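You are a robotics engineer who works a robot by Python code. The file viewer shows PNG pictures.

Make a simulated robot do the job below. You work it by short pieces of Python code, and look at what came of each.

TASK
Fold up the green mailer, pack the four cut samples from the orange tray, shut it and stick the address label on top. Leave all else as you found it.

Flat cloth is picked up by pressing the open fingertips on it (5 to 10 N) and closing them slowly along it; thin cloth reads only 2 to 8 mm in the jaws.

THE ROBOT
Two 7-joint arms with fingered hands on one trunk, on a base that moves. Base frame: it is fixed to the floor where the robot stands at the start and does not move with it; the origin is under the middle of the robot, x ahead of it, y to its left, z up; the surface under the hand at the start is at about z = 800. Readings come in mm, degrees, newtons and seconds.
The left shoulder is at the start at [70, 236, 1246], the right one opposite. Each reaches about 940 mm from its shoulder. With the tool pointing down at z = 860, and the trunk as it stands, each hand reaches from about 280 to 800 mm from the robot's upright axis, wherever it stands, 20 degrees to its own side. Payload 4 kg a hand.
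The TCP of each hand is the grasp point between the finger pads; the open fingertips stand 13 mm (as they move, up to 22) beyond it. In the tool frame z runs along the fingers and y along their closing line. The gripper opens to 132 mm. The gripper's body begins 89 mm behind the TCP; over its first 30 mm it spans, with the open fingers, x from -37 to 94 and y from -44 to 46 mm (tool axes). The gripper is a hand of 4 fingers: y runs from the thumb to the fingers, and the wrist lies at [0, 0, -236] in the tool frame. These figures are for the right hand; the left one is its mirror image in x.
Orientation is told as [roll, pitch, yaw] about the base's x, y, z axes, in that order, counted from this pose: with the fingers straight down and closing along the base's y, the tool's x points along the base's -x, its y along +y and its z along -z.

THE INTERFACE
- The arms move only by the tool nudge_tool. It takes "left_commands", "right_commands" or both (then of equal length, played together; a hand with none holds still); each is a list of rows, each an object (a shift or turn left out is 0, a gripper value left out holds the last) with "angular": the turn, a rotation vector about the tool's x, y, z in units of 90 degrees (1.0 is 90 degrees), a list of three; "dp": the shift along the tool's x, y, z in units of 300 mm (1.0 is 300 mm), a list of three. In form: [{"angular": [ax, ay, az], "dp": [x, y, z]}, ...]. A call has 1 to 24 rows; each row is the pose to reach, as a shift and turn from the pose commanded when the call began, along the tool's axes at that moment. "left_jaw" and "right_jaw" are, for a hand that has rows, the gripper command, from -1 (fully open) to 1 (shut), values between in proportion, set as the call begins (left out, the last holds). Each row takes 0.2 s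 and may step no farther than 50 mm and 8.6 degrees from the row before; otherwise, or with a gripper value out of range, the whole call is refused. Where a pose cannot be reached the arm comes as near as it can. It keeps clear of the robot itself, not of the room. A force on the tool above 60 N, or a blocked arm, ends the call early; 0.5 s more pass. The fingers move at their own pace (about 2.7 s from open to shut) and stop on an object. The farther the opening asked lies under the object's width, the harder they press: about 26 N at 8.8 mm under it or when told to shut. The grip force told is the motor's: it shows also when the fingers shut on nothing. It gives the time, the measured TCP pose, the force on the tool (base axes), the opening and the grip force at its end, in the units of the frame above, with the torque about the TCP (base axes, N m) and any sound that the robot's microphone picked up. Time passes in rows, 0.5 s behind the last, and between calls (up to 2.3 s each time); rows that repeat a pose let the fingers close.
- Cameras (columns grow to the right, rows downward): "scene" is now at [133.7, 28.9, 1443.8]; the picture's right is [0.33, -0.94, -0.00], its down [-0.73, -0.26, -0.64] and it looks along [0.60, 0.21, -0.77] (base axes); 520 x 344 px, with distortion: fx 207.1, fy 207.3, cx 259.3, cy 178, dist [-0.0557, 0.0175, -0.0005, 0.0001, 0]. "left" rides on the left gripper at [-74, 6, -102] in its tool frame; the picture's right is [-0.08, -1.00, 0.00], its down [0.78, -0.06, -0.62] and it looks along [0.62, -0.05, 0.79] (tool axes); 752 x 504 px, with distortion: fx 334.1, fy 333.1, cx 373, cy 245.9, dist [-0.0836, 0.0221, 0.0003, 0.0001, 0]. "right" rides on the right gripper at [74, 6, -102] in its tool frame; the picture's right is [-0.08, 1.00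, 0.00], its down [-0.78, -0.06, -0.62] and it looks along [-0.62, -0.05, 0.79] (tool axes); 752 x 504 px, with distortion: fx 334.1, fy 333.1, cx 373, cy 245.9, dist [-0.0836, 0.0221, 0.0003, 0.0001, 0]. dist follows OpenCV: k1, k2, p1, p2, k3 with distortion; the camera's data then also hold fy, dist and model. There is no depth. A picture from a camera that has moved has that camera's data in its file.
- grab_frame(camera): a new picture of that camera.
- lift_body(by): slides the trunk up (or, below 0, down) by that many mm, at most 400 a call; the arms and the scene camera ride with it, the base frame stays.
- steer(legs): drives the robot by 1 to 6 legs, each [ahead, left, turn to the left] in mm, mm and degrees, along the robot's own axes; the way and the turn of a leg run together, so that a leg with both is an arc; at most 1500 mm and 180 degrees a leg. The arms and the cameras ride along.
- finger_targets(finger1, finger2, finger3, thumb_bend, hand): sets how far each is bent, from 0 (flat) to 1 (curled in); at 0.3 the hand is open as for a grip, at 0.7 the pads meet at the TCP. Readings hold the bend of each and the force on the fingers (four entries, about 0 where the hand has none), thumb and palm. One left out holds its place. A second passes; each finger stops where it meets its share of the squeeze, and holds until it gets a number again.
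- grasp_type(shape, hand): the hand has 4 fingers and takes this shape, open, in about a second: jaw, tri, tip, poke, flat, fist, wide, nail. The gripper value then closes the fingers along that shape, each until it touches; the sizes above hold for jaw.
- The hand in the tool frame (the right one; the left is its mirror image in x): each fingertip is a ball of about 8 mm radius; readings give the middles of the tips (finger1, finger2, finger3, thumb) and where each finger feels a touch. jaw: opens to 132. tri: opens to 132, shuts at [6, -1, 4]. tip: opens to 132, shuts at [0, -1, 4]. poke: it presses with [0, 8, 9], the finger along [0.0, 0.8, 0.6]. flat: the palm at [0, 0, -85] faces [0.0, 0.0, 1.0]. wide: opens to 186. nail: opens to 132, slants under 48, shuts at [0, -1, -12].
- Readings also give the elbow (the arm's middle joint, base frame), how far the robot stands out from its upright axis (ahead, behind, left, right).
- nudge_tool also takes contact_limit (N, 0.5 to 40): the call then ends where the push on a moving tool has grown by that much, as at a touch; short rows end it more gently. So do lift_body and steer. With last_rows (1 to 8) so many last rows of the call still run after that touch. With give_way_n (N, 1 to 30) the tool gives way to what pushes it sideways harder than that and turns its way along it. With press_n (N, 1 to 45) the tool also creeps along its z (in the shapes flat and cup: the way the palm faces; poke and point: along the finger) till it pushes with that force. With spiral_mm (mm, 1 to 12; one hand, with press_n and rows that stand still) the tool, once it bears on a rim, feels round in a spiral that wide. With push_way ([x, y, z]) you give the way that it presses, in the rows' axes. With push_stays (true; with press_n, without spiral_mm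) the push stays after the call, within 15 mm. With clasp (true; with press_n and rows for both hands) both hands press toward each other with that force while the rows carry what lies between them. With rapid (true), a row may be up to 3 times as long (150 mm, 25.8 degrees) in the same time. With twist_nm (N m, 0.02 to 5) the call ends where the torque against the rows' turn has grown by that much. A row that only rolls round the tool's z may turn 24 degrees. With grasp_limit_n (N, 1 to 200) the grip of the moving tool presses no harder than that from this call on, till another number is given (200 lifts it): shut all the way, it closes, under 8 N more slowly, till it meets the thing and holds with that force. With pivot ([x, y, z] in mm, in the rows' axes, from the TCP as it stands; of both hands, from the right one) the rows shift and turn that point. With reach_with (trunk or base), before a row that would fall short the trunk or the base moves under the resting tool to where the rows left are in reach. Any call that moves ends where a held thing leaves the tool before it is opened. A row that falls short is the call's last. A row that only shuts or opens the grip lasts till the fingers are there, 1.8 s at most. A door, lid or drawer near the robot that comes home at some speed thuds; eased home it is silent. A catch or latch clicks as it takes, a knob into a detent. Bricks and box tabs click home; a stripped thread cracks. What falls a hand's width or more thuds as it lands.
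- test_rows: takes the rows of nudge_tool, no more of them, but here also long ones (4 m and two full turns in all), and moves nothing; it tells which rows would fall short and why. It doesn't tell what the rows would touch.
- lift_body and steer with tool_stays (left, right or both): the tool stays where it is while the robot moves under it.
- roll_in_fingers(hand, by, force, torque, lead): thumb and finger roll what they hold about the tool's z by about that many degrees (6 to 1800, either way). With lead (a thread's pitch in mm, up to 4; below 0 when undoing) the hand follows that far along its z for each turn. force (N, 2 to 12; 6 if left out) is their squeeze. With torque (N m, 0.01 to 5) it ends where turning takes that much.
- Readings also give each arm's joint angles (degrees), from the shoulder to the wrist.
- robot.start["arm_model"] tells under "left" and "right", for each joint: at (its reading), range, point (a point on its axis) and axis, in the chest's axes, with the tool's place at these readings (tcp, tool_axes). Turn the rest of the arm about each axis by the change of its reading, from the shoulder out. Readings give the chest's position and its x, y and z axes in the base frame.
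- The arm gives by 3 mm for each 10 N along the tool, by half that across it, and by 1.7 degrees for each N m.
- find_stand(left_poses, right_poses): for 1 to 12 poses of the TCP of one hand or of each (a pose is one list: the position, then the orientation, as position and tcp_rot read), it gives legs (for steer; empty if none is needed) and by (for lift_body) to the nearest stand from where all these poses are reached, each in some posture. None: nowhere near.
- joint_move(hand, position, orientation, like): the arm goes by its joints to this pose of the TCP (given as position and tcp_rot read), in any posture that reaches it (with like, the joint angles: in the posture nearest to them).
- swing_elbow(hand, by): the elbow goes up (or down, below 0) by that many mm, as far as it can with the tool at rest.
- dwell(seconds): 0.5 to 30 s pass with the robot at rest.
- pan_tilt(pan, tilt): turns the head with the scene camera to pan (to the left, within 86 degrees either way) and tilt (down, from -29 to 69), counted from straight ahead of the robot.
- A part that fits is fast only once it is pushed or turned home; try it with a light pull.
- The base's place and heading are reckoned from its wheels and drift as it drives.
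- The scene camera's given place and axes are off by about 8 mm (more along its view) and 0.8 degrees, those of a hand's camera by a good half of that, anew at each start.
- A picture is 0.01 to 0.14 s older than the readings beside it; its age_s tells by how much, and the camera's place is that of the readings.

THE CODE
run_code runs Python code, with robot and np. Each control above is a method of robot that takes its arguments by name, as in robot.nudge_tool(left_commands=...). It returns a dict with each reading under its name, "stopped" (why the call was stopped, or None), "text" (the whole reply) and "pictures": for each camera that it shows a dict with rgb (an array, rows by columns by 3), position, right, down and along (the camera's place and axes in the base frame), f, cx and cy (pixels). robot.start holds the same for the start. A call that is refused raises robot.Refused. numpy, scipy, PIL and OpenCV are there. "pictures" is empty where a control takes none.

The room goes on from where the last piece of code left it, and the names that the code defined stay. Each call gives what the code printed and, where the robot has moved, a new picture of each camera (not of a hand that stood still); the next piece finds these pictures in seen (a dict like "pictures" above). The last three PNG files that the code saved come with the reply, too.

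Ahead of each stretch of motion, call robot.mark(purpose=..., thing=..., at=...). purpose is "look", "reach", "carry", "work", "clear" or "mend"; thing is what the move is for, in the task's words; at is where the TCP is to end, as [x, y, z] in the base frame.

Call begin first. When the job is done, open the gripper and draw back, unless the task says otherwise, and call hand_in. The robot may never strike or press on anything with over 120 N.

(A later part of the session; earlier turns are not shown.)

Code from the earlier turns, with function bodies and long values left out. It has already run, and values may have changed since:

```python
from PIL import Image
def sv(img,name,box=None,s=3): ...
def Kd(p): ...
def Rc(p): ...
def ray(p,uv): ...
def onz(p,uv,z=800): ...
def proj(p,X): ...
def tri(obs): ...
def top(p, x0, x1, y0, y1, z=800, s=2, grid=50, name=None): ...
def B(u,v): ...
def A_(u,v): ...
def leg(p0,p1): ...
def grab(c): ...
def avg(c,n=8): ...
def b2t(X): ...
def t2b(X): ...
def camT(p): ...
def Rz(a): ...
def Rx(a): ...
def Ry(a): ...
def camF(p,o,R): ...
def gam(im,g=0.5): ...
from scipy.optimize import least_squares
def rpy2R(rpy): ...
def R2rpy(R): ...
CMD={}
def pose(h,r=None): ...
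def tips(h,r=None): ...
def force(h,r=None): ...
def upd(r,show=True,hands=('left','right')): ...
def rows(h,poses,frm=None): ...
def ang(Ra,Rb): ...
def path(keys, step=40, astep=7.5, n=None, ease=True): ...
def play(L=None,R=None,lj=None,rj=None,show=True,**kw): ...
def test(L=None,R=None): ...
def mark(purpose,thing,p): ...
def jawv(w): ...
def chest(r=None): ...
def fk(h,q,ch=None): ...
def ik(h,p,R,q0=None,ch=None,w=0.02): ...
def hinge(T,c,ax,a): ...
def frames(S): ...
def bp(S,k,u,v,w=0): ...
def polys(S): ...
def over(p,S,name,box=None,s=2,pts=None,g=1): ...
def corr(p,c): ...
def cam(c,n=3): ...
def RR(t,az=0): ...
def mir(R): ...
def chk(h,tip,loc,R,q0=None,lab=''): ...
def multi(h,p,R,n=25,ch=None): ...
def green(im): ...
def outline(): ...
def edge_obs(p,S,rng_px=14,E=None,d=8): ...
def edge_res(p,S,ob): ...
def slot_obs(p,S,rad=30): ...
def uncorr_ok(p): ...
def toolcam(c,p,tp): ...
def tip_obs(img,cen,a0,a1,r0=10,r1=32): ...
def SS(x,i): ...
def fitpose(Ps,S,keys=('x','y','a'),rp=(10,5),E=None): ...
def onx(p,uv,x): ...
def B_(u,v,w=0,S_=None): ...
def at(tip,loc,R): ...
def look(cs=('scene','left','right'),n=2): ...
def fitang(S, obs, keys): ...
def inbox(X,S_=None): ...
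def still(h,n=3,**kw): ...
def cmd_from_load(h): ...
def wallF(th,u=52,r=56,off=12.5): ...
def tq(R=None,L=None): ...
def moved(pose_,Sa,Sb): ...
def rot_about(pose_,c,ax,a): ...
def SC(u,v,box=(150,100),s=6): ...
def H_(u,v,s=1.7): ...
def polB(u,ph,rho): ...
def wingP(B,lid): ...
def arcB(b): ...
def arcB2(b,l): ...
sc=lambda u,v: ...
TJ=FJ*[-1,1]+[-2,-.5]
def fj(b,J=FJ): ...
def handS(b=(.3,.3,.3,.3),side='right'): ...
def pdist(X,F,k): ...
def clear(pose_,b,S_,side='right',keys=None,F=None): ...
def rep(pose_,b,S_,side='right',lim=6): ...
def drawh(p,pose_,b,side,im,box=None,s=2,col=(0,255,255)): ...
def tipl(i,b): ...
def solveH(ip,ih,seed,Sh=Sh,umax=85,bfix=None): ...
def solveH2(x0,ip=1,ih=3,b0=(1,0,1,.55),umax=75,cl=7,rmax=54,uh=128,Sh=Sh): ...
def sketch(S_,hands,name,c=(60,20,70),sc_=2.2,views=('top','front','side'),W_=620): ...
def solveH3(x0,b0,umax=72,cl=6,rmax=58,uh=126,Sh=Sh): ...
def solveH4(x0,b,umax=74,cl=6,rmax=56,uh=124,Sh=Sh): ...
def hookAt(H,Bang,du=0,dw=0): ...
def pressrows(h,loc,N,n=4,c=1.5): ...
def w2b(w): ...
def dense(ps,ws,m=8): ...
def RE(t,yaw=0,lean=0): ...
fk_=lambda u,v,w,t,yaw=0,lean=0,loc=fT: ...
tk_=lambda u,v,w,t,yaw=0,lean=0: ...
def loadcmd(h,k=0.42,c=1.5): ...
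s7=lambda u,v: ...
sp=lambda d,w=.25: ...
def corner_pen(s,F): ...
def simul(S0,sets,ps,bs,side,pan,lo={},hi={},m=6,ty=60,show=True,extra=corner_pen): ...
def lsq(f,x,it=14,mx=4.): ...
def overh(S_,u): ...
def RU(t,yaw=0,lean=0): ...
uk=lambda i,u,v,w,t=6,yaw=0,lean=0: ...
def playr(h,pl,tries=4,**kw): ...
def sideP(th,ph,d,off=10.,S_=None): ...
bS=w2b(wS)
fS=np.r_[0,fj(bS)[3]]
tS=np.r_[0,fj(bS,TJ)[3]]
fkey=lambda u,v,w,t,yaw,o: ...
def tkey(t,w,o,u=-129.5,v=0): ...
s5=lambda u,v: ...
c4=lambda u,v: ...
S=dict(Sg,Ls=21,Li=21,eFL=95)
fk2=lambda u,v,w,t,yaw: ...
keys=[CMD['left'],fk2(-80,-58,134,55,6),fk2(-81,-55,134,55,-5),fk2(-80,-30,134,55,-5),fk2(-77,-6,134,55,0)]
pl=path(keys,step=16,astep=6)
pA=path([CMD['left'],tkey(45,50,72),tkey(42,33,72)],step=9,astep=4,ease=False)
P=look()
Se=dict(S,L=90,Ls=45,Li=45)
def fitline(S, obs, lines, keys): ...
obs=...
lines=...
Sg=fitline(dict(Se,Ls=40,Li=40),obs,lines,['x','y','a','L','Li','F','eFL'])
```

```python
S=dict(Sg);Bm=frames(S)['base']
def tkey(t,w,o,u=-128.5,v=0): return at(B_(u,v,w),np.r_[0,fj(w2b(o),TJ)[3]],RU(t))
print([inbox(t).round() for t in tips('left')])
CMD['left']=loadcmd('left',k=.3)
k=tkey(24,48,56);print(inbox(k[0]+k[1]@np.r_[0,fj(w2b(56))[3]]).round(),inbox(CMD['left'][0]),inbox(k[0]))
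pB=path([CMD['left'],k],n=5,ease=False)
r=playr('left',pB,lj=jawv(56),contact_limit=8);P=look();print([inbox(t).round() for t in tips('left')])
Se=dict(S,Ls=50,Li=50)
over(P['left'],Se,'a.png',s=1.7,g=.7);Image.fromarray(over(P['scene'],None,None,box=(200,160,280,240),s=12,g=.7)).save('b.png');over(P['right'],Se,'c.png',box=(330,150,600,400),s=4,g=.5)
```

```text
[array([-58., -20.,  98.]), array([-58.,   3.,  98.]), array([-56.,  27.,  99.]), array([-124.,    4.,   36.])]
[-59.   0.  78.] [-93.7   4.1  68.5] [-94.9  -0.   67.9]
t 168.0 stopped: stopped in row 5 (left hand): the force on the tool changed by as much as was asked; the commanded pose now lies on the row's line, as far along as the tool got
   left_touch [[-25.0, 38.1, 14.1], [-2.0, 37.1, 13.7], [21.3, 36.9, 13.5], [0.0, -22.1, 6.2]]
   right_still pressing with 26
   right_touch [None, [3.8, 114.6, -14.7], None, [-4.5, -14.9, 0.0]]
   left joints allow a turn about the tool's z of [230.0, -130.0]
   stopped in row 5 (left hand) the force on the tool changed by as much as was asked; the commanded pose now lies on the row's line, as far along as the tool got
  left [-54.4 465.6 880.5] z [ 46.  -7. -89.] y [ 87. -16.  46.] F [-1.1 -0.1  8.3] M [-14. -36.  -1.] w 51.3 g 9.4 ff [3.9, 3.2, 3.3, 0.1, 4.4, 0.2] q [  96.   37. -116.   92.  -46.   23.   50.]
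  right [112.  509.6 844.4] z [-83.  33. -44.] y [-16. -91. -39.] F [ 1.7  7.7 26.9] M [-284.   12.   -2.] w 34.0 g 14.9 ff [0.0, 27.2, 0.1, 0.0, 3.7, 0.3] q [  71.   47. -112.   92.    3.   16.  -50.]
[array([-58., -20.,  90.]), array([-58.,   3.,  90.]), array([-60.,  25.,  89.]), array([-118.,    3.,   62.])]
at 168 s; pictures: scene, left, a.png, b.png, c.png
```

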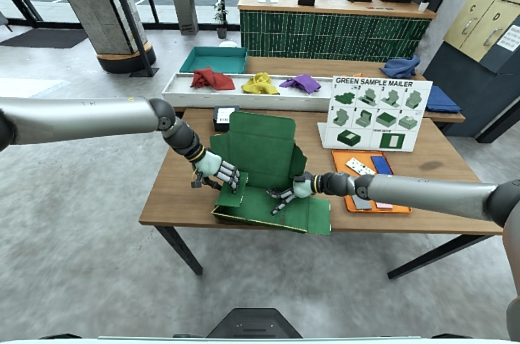

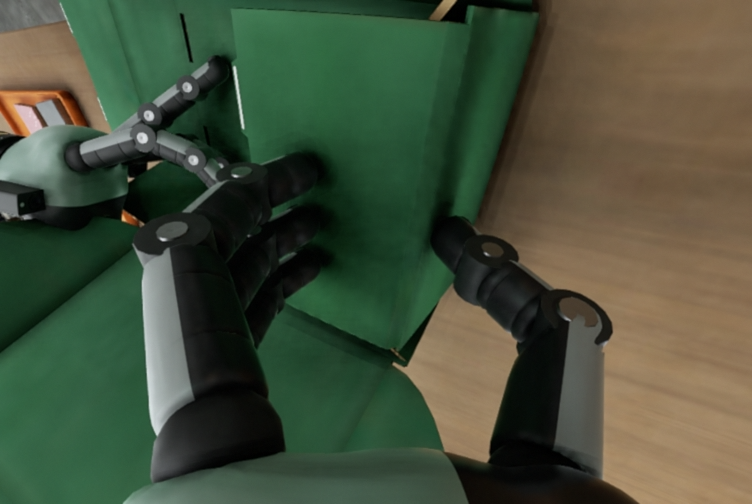

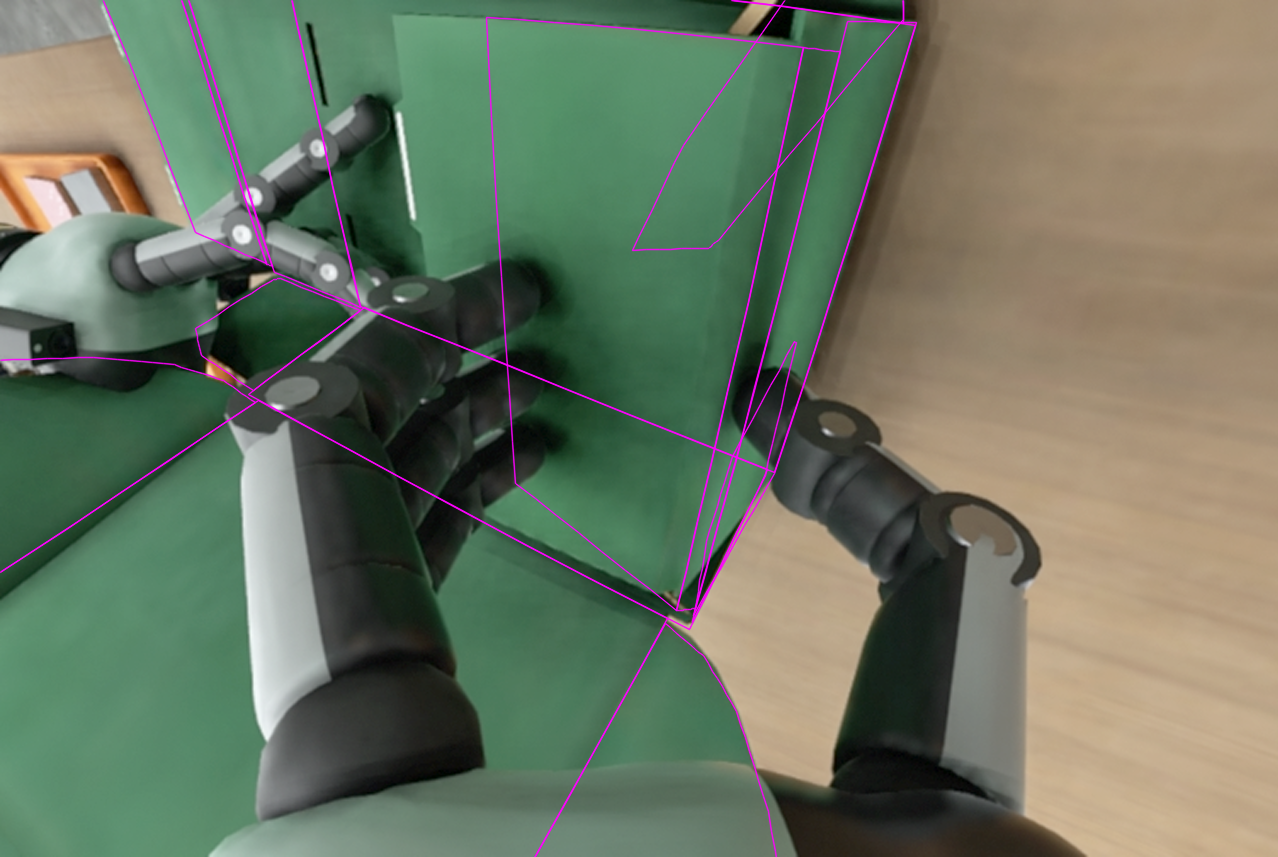

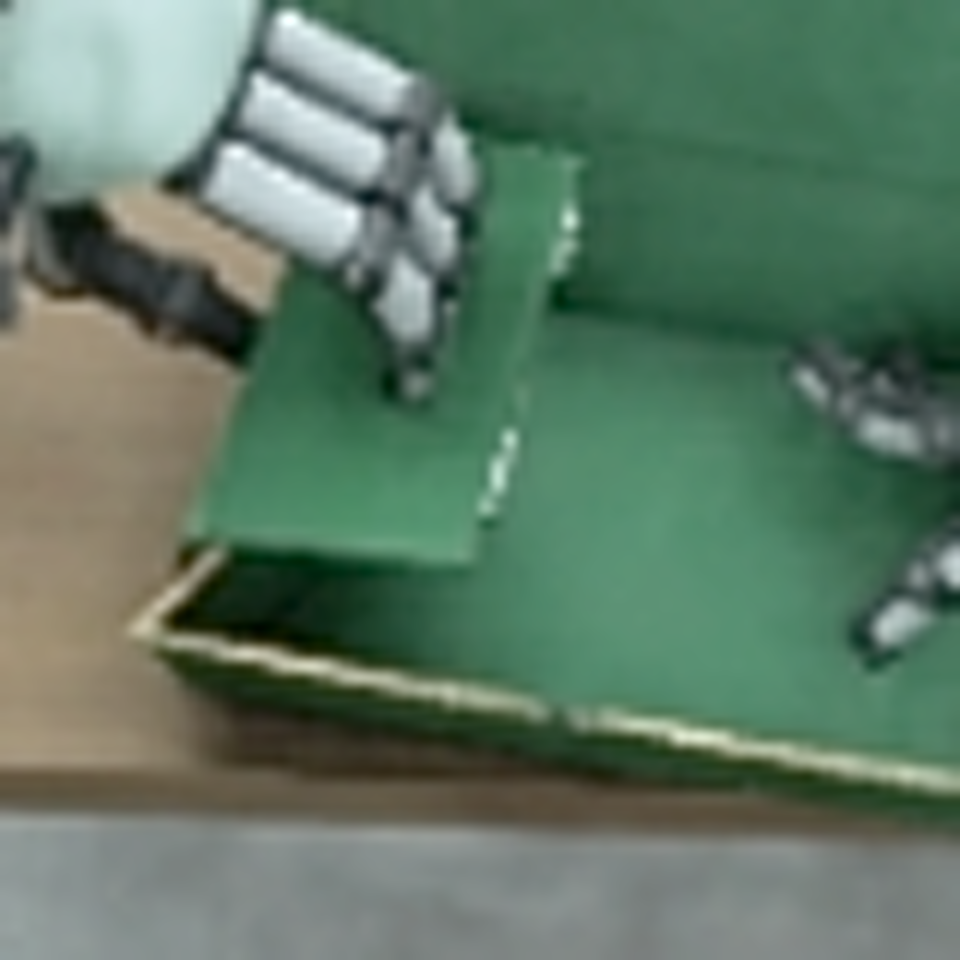

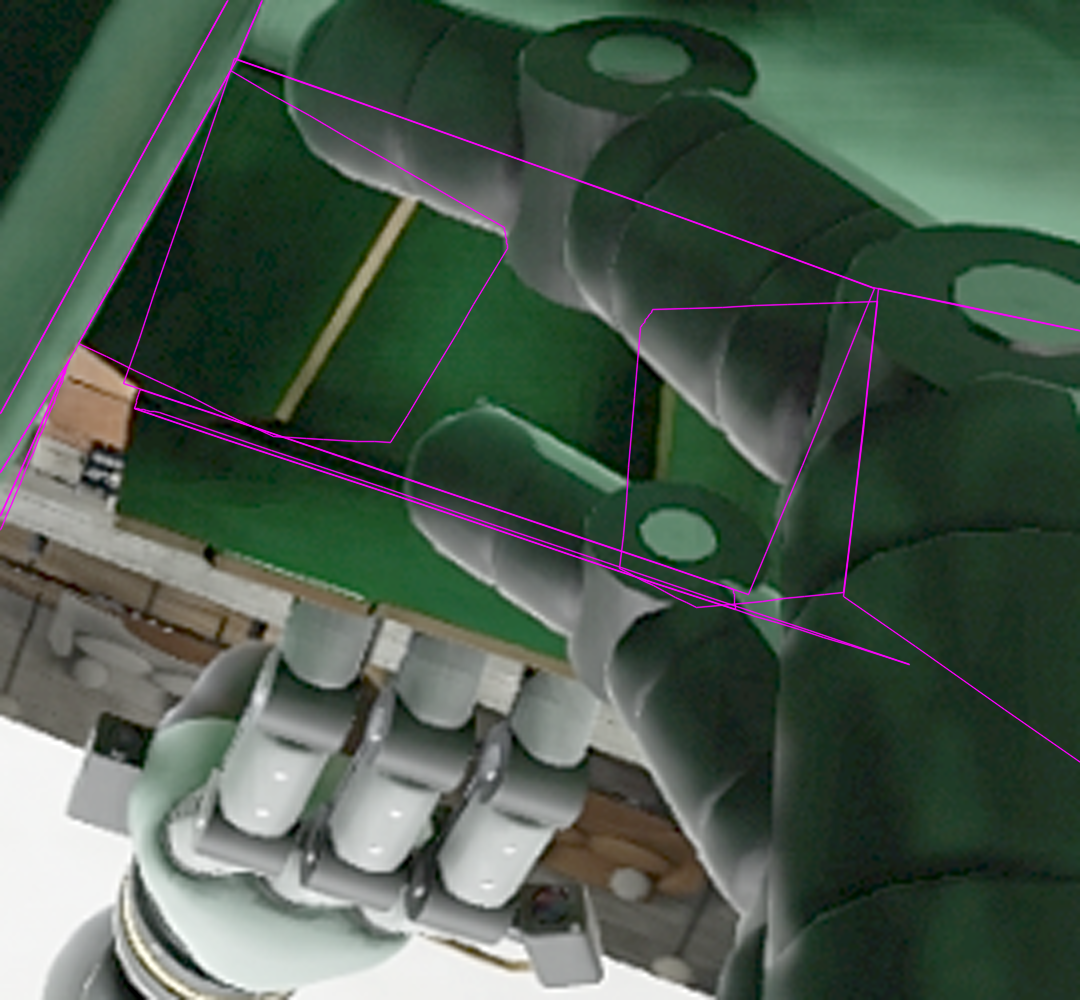

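```python
def two(th,f2,o,slope=0):
    # left hand: finger 2 exactly at f2, closing line toward th; row of fingers parallel to the inner wall
    Bm=frames(S)['base'][:3,:3];y=np.subtract(f2,th).astype(float);sp_=np.linalg.norm(y);y/=sp_
    n=np.array([-np.sin(np.radians(slope)),0,np.cos(np.radians(slope))]);x=np.cross(n,y);x/=np.linalg.norm(x);z=np.cross(x,y)
    return at(B_(*f2),np.r_[0,fj(w2b(o))[3]],Bm@np.c_[x,y,z])
o83=83;b83=w2b(83);t83=np.r_[0,fj(b83,TJ)[3]]
CMD['left']=loadcmd('left',k=.3)
keys=[CMD['left'],two((-143,-22,45),(-62,-6,97),83,8),two((-138,-80,52),(-64,-30,97),83,10),two((-127,-115,55),(-66,-46,97),83,10),two((-107,-116,52),(-66,-37,97),83,10),two((-104,-90,50),(-66,-10,94),83,6)]
pl=path(keys,step=15,astep=6);print(len(pl))
Sx=dict(S,F=68,eFL=110,L=91,Ls=40,Li=40)
for ps in pl: print(inbox(ps[0]+ps[1]@t83).round(),inbox(ps[0]+ps[1]@np.r_[-23,fj(b83)[3]]).round(),rep(ps,[b83]*4,Sx,'left',4))
print(tq(L=pl),(Bm[:3,:3].T@pl[-1][1]).round(2))
```

```text
12
[-142.   -7.   46.] [-53. -23.  94.] Li/f1T -7, Li/f1d -1, Li/f2T -7, Li/f2d -1, Li/f3T -7, Li/f3d -1
[-146.  -19.   44.] [-57. -27.  97.] Li/f1T -4, Li/f1d 2, Li/f2T -4, Li/f2d 2, Li/f3T -4, Li/f3d 2
[-146.  -34.   45.] [-57. -32.  98.] Li/f1T -3, Li/f1d 3, Li/f2T -4, Li/f2d 3, Li/f3T -4, Li/f3d 2
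[-144.  -51.   47.] [-55. -38.  98.] Li/f1T -3, Li/f1d 3, Li/f2T -3, Li/f2d 3, Li/f3T -3, Li/f3d 3
[-142.  -69.   50.] [-53. -45.  99.] Li/f1T -3, Li/f1d 3, Li/f2T -3, Li/f2d 3, Li/f3T -3, Li/f3d 3
[-137.  -87.   53.] [-51. -52.  99.] Li/f1T -3, Li/f1d 3, Li/f2T -3, Li/f2d 3, Li/f3T -3, Li/f3d 3
[-131. -107.   55.] [-50. -62. 100.] Li/f1T -2, Li/f1d 4, Li/f2T -3, Li/f2d 3, Li/f3T -3, Li/f3d 3
[-125. -116.   55.] [-50. -60. 100.] Li/f1T -2, Li/f2T -2, Li/f2d 4, Li/f3T -3, Li/f3d 3
[-116. -117.   54.] [-48. -54. 100.] Li/f1T -2, Li/f2T -2, Li/f2d 4, Li/f3T -3, Li/f3d 3
[-107. -117.   52.] [-46. -49. 100.] Li/f1T -3, Li/f1d 3, Li/f2T -3, Li/f2d 3, Li/f3T -3, Li/f3d 3
[-105. -107.   51.] [-45. -37.  98.] F/thT -3, F/thd -2, eFL/thd 2, Li/f1T -5, Li/f1d 1, Li/f2T -4, Li/f2d 2, Li/f3T -4, Li/f3d 2
[-105.  -92.   50.] [-46. -21.  96.] F/thT -3, F/thd -8, F/thm -4, eFL/thT 0, eFL/thd -7, eFL/thm -3, Li/f1T -7, Li/f1d -1, Li/f2T -6, Li/f2d 0, Li/f3T -5, Li/f3d 1
every row is in reach [[-0.9  0.4  0.3]
 [ 0.5  0.8  0.4]
 [-0.1  0.4 -0.9]]
at 168 s; pictures: scene
```

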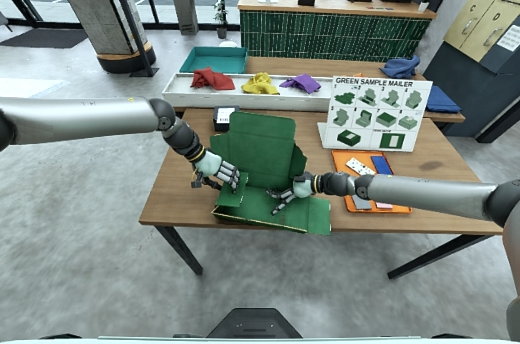

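```python
o83=85;b83=w2b(85);t83=np.r_[0,fj(b83,TJ)[3]]
keys=[CMD['left'],two((-145,-22,47),(-64,-6,99),85,10),two((-140,-82,54),(-68,-28,100),85,12),two((-128,-116,57),(-70,-43,100),85,12),two((-107,-117,54),(-69,-34,99),85,12),two((-104,-91,52),(-68,-7,95),85,7)]
pl=path(keys,step=15,astep=6)
for ps in pl: print(inbox(ps[0]+ps[1]@t83).round(),inbox(ps[0]+ps[1]@np.r_[-23,fj(b83)[3]]).round(),end=';')
mark('mend','front wall of the green mailer',pl[-1][0])
r=playr('left',pl,lj=jawv(85));P=look();print([inbox(t).round() for t in tips('left')])
Se=dict(S,L=90,Ls=50,Li=32,F=86,eFL=92)
over(P['left'],Se,'a.png',s=1.7,g=.7);Image.fromarray(over(P['scene'],Se,None,box=(200,160,280,240),s=12,g=.7)).save('b.png');over(P['right'],Se,'c.png',box=(330,150,600,400),s=4,g=.5)
```

```text
[-144.   -7.   46.] [-53. -23.  95.];[-149.  -18.   45.] [-59. -27.  98.];[-150.  -31.   46.] [-59. -31. 100.];[-149.  -46.   48.] [-58. -35. 101.];[-146.  -62.   50.] [-57. -40. 102.];[-143.  -78.   53.] [-56. -46. 103.];[-137.  -95.   55.] [-54. -52. 103.];[-131. -112.   57.] [-53. -59. 104.];[-125. -117.   57.] [-53. -56. 104.];[-115. -118.   55.] [-51. -50. 104.];[-107. -117.   54.] [-49. -44. 103.];[-105. -107.   53.] [-47. -32. 100.];[-105.  -93.   52.] [-47. -17.  98.];t 171.2 stopped: None
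   left_touch [[-25.7, 49.1, 14.1], None, None, [3.8, -45.7, 5.1]]
   right_still pressing with 26
   right_touch [None, [3.3, 115.0, -14.6], None, [-3.5, -14.6, -0.3]]
   left joints allow a turn about the tool's z of [300.0, -50.0]
  left [-60.5 409.8 881. ] z [ 34.  27. -90.] y [50. 75. 42.] F [-0.5 -1.7  1.1] M [ 3. -8.  4.] w 84.8 g 0.1 ff [0.9, 0.1, 0.0, 0.0, 1.0, 0.0] q [  91.   48. -109.  121.  -48.  -16.  120.]
  right [111.7 509.3 844.4] z [-83.  33. -44.] y [-15. -91. -39.] F [ 3.   6.9 26.9] M [-275.    4.    8.] w 33.5 g 15.5 ff [0.0, 27.6, 0.0, 0.1, 1.9, 0.7] q [  72.   47. -112.   92.    3.   16.  -50.]
[array([-50., -20.,  95.]), array([-70.,  -9.,  94.]), array([-91.,   1.,  91.]), array([-107.,  -97.,   51.])]
at 171 s; pictures: scene, left, a.png, b.png, c.png
```

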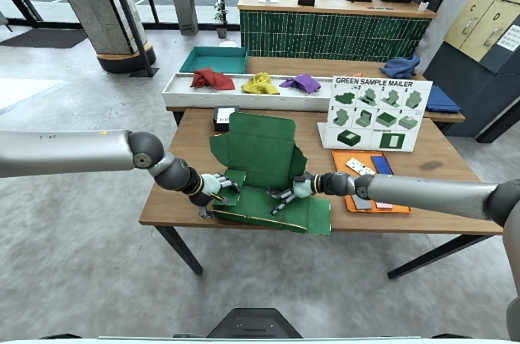

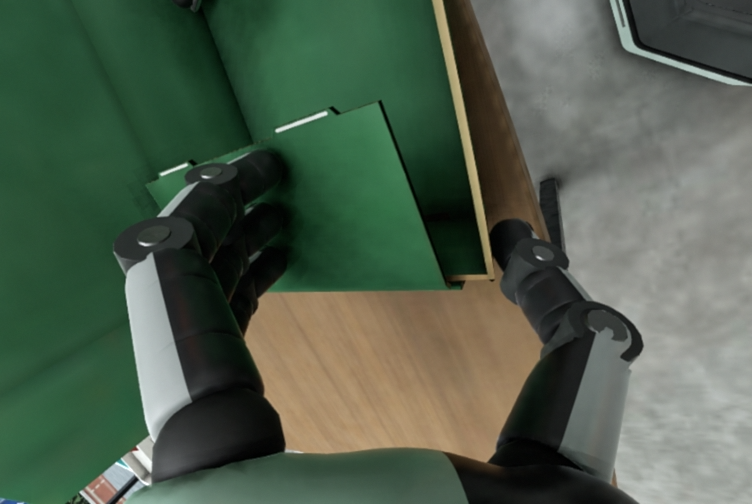

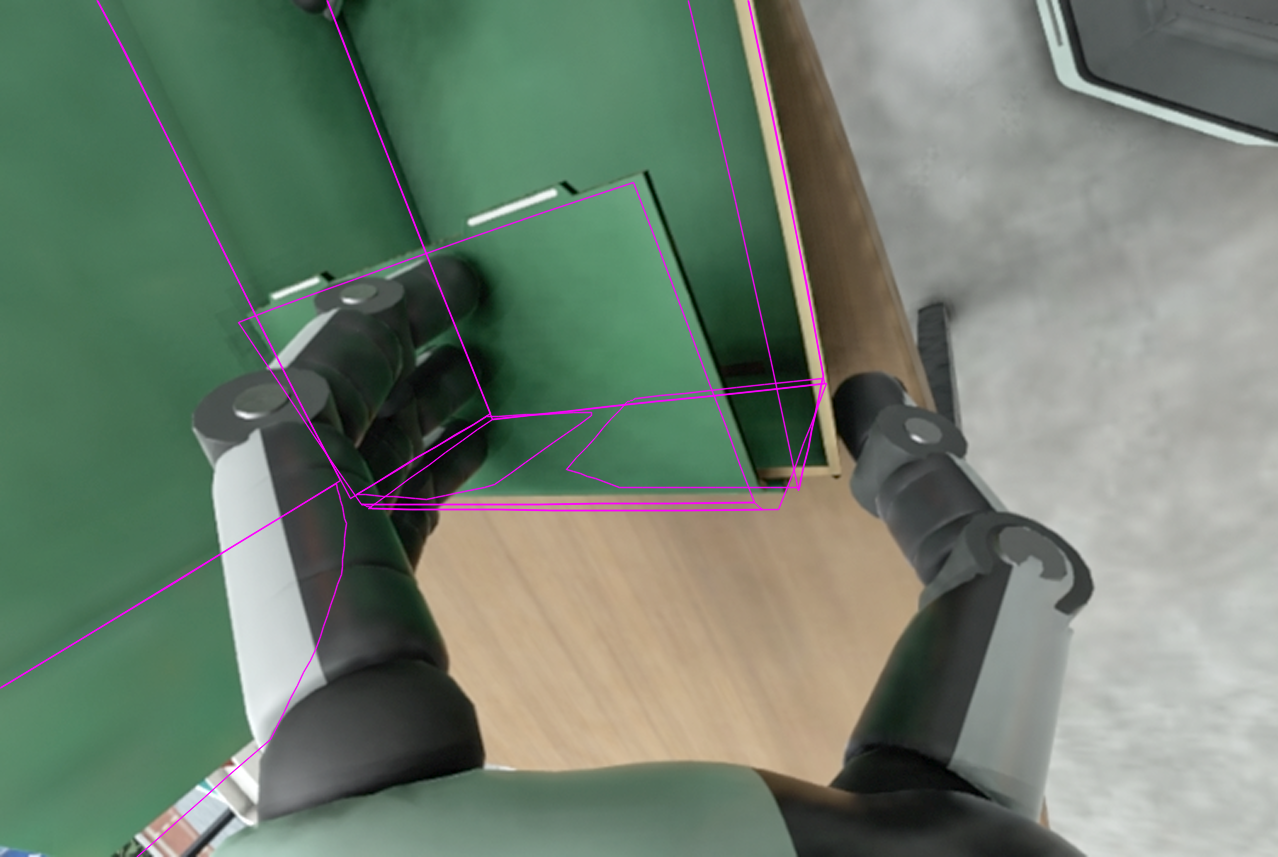

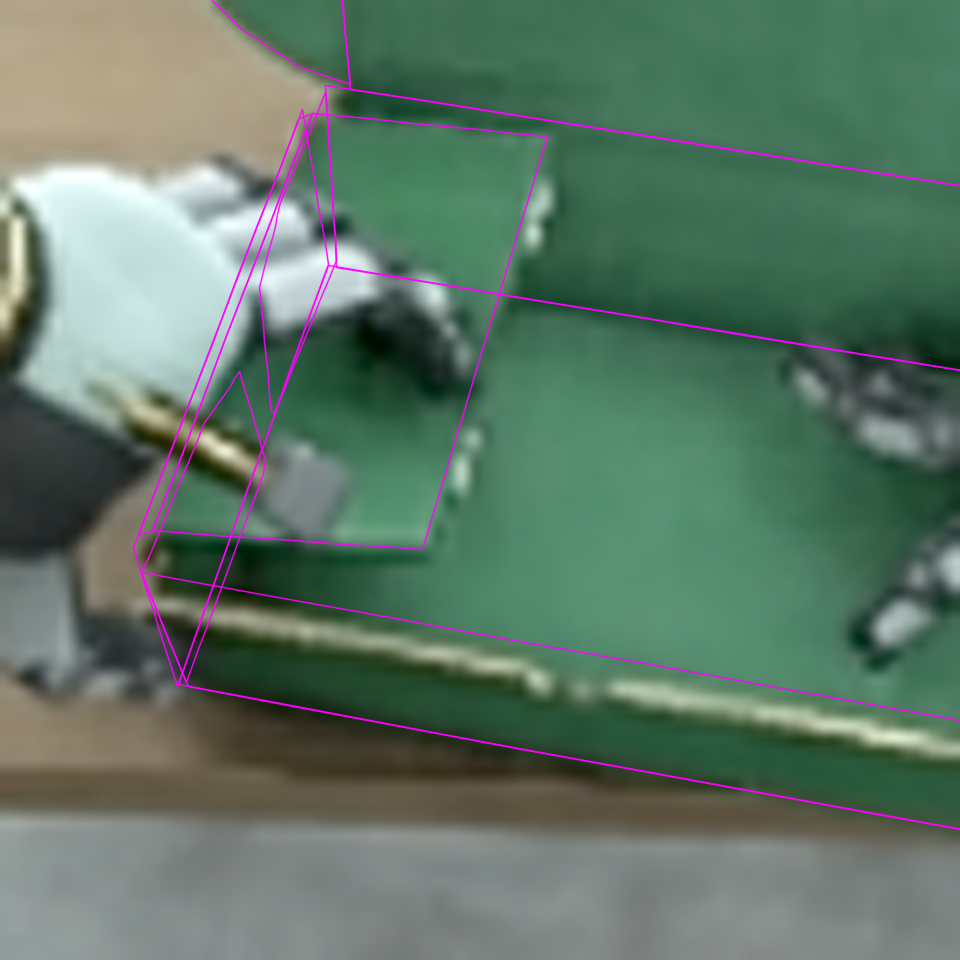

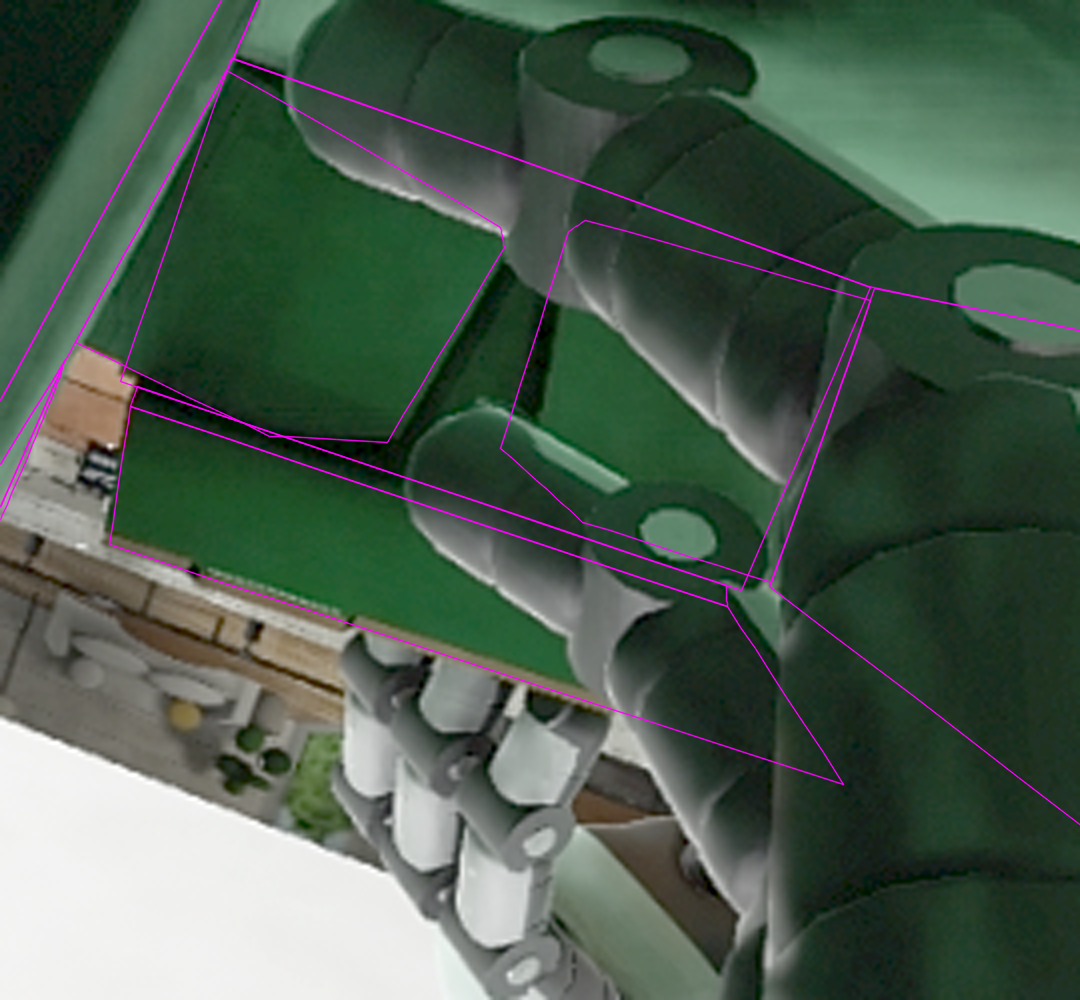

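```python
S=dict(S,L=91,Ls=50,Li=32,F=79,eFL=92,eBL=92)
CMD['left']=pose('left')
keys=[CMD['left'],two((-104,-91,50),(-74,-1,85),85,-14),two((-110,-103,52),(-74,-12,84),85,-15),two((-127,-106,52),(-73,-27,83),85,-15),two((-134,-80,46),(-69,-12,82),85,-14)]
pl=path(keys,step=12,astep=6)
Sx=dict(S,Ls=55,Li=46)
for ps in pl: print(inbox(ps[0]+ps[1]@t83).round(),inbox(ps[0]+ps[1]@np.r_[-23,fj(b83)[3]]).round(),rep(ps,[b83]*4,Sx,'left',3))
print(tq(L=pl))
```

```text
[-106.  -93.   50.] [-49. -16.  93.] F/thT -4, F/thd -3, eFL/thd 2
[-106.  -92.   49.] [-49. -12.  89.] F/thT -5, F/thd -4, eFL/thT 3, eFL/thd 2, Li/f3T 2
[-105.  -92.   49.] [-50. -10.  85.] F/thT -6, F/thd -4, eFL/thd 3, Li/f3T 2
[-105.  -92.   49.] [-51.  -7.  81.] F/thT -6, F/thd -4, Li/f2T 3, Li/f3T 2
[-106.  -96.   51.] [-52. -10.  79.] F/thT -2, F/thd -0, Li/f1T 1, Li/f2T 2, Li/f3T 3
[-114. -105.   53.] [-53. -24.  78.] Li/f1T -0, Li/f2T 1, Li/f3T 2
[-124. -108.   52.] [-54. -34.  78.] Li/f1T -1, Li/f2T 0, Li/f3T 2
[-129. -107.   51.] [-53. -39.  78.] Li/f1T -0, Li/f2T 1, Li/f3T 2
[-133.  -96.   49.] [-52. -35.  78.] Li/f1T -0, Li/f2T 1, Li/f3T 1
[-135.  -82.   46.] [-52. -26.  78.] Li/f1T -0, Li/f2T 0, Li/f3T 1
every row is in reach
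at 171 s; pictures: scene
```

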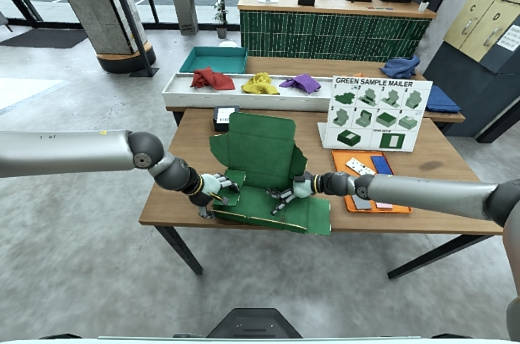

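```python
keys=[CMD['left'],two((-104,-91,50),(-76,0,85),85,-14),two((-110,-104,52),(-76,-12,84),85,-15),two((-128,-107,52),(-75,-27,83),85,-15),two((-133,-80,44),(-71,-11,82),85,-14)]
pl=path(keys,step=12,astep=6)
mark('work','left inner wall of the green mailer',pl[-1][0])
r=playr('left',pl);P=look();print([inbox(t).round() for t in tips('left')])
over(P['left'],Sx,'a.png',s=1.7,g=.7);Image.fromarray(over(P['scene'],Sx,None,box=(200,160,280,240),s=12,g=.7)).save('b.png');over(P['right'],Sx,'c.png',box=(330,150,600,400),s=4,g=.5)
```

```text
t 173.7 stopped: None
   left_touch [[-25.8, 49.1, 13.0], None, None, None]
   right_still pressing with 26
   right_touch [None, [3.7, 113.4, -13.3], None, [-4.1, -15.5, -0.5]]
   left joints allow a turn about the tool's z of [290.0, -60.0]
  left [-72.8 420.  872.2] z [ 17.  39. -90.] y [74. 56. 38.] F [-0.6 -0.3  1.3] M [ 3. -8.  0.] w 83.5 g 0.0 ff [1.4, 0.0, 0.1, 0.0, 0.0, 0.0] q [  96.   40. -116.  123.  -54.  -28.  115.]
  right [111.6 505.8 844.4] z [-83.  32. -45.] y [-15. -91. -39.] F [ 2.   3.3 25.9] M [-273.    6.   24.] w 34.1 g 14.7 ff [0.1, 26.9, 0.0, 0.0, 2.5, 0.8] q [  72.   47. -112.   92.    2.   16.  -50.]
[array([-55., -24.,  78.]), array([-71.,  -8.,  83.]), array([-90.,   6.,  88.]), array([-135.,  -79.,   46.])]
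at 174 s; pictures: scene, left, a.png, b.png, c.png
```

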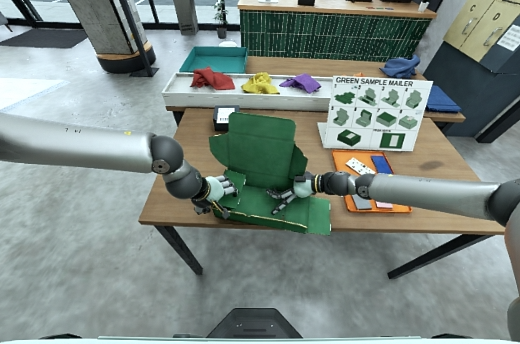

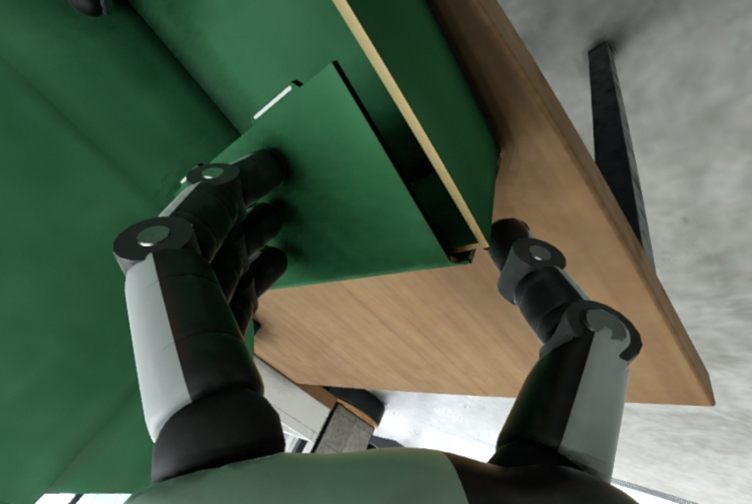

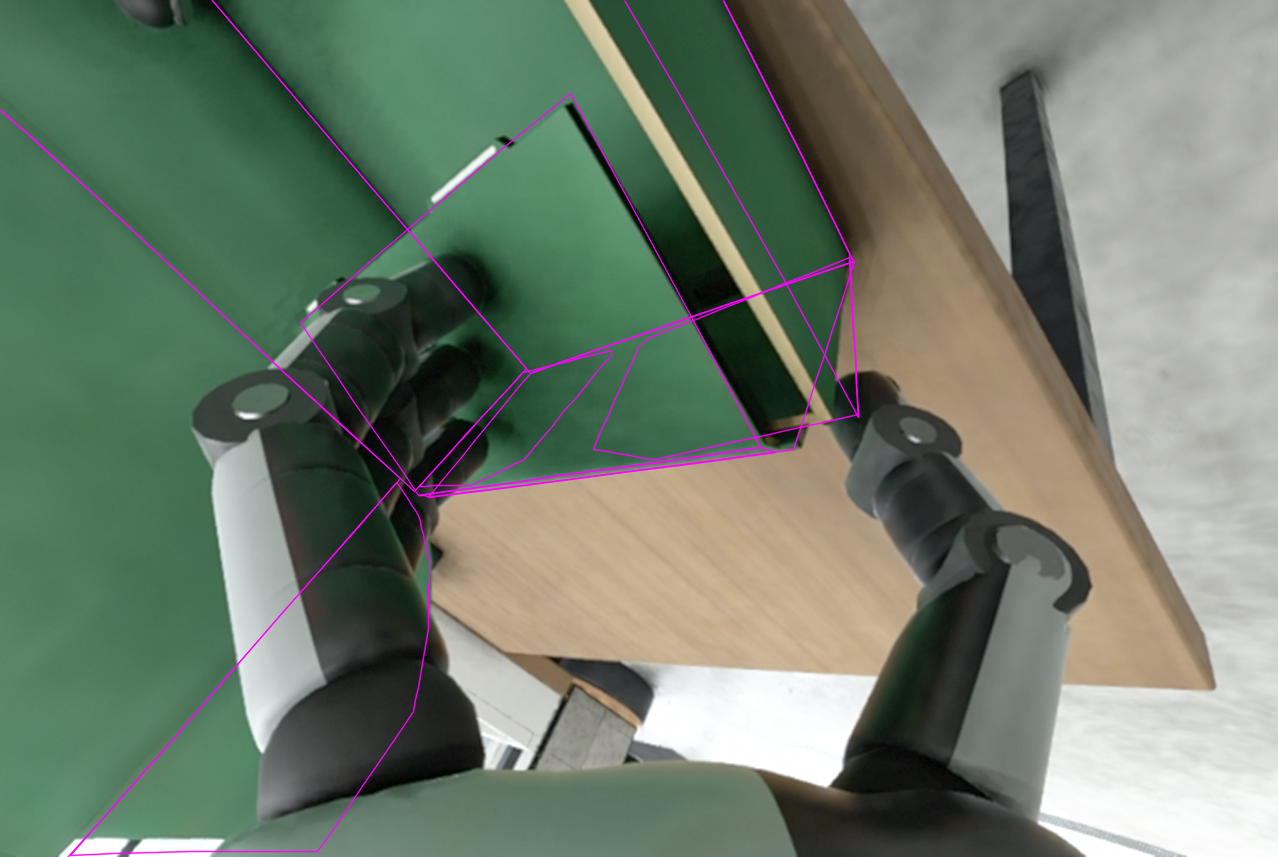

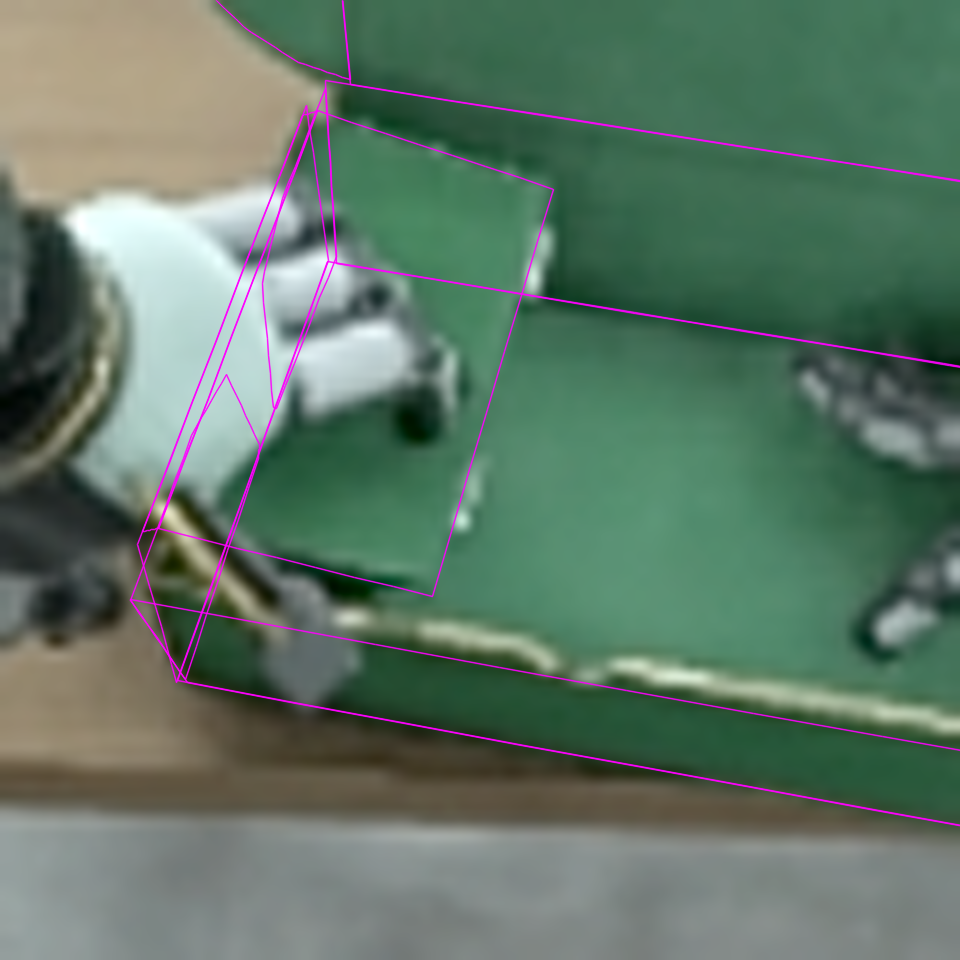

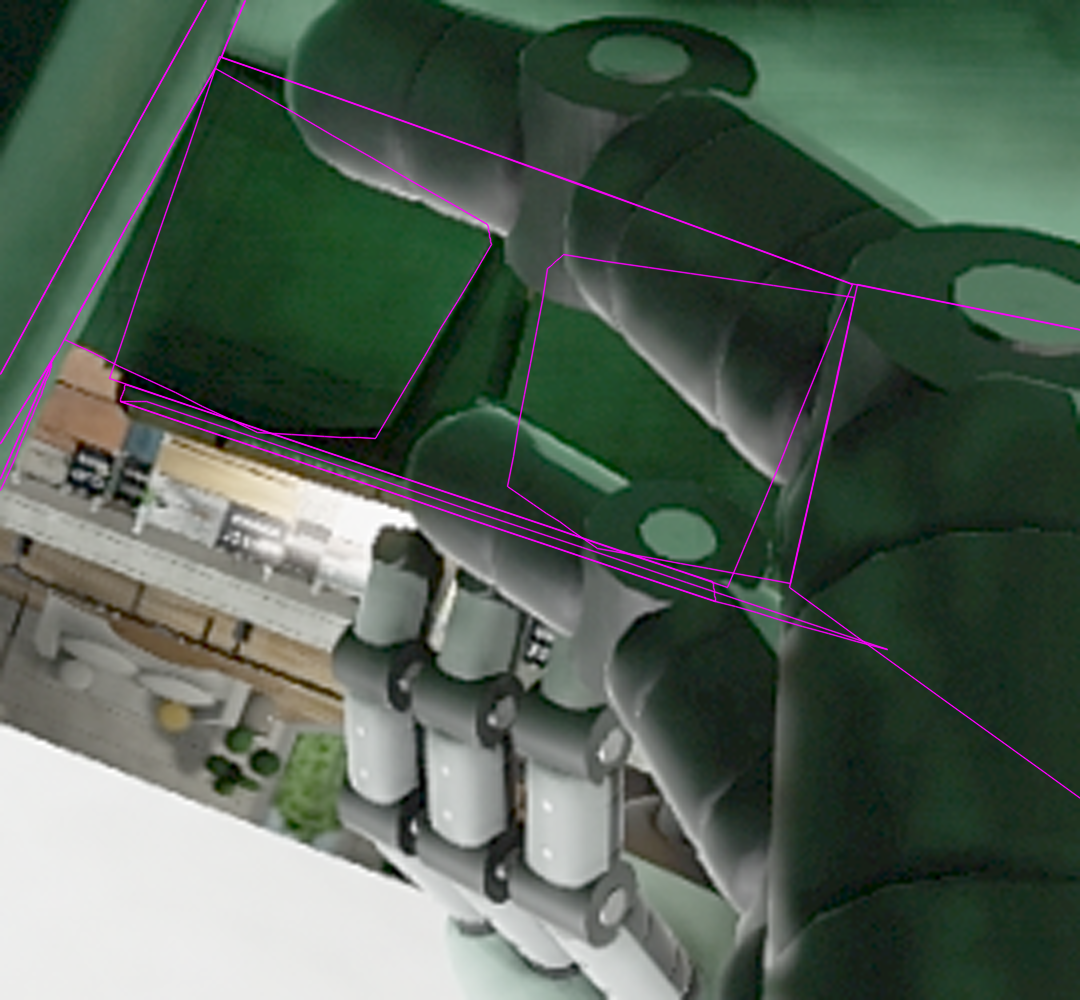

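```python
S=dict(Sx,F=83)
b56=w2b(56);t56=np.r_[0,fj(b56,TJ)[3]];f56=np.r_[0,fj(b56)[3]]
keys=[CMD['left'],two((-132,-56,50),(-79,-15,81),56,-16),two((-131,-26,48),(-70,0,76),56,-20),two((-131,0,46),(-61,0,66),56,-26)]
pl=path(keys,step=12,astep=6,ease=False)
for ps in pl: print(inbox(ps[0]).round(),inbox(ps[0]+ps[1]@t56).round(),inbox(ps[0]+ps[1]@(f56+[-23,0,0])).round())
r=playr('left',pl,lj=jawv(56));P=look();print([inbox(t).round() for t in tips('left')])
Sx=dict(S,L=90,Ls=60,Li=56)
over(P['left'],Sx,'a.png',s=1.7,g=.7);Image.fromarray(over(P['scene'],Sx,None,box=(200,160,280,240),s=12,g=.7)).save('b.png');over(P['right'],Sx,'c.png',box=(330,150,600,400),s=4,g=.5)
```

```text
[-105.  -43.   69.] [-131.  -65.   50.] [-63. -33.  75.]
[-106.  -37.   70.] [-134.  -57.   50.] [-64. -31.  77.]
[-106.  -29.   69.] [-135.  -46.   49.] [-63. -27.  75.]
[-104.  -20.   67.] [-134.  -34.   48.] [-61. -22.  73.]
[-102.  -14.   66.] [-134.  -26.   47.] [-59. -20.  72.]
[-101.  -10.   65.] [-134.  -19.   47.] [-59. -19.  70.]
[-100.   -6.   64.] [-134.  -13.   47.] [-59. -19.  69.]
[-99.  -3.  63.] [-134.   -8.   46.] [-59. -19.  68.]
[-98.  -1.  62.] [-134.   -3.   46.] [-60. -21.  67.]
[-98.   0.  61.] [-134.    0.   46.] [-61. -23.  66.]
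t 176.1 stopped: None
   left_touch [[-22.0, 33.8, 12.8], [1.1, 33.6, 12.9], [23.7, 32.4, 11.3], None]
   right_still pressing with 26
   right_touch [None, [4.0, 113.2, -12.6], None, [-3.3, -14.7, 1.2]]
   left joints allow a turn about the tool's z of [240.0, -130.0]
  left [-56.7 466.  865. ] z [ 27.  -5. -96.] y [ 95. -18.  27.] F [0.4 0.8 3.1] M [-2. -9.  3.] w 55.9 g 0.0 ff [1.2, 0.9, 0.4, 0.0, 0.1, 0.0] q [ 100.   29. -121.   92.  -51.   17.   54.]
  right [111.6 505.8 844.3] z [-83.  32. -45.] y [-15. -91. -39.] F [ 2.6  2.6 26.3] M [-285.    2.   24.] w 34.2 g 15.5 ff [0.0, 27.4, 0.0, 0.0, 2.4, 0.8] q [  72.   47. -112.   92.    2.   16.  -50.]
[array([-60., -20.,  66.]), array([-60.,   3.,  67.]), array([-59.,  27.,  66.]), array([-131.,    2.,   49.])]
at 176 s; pictures: scene, left, a.png, b.png, c.png
```

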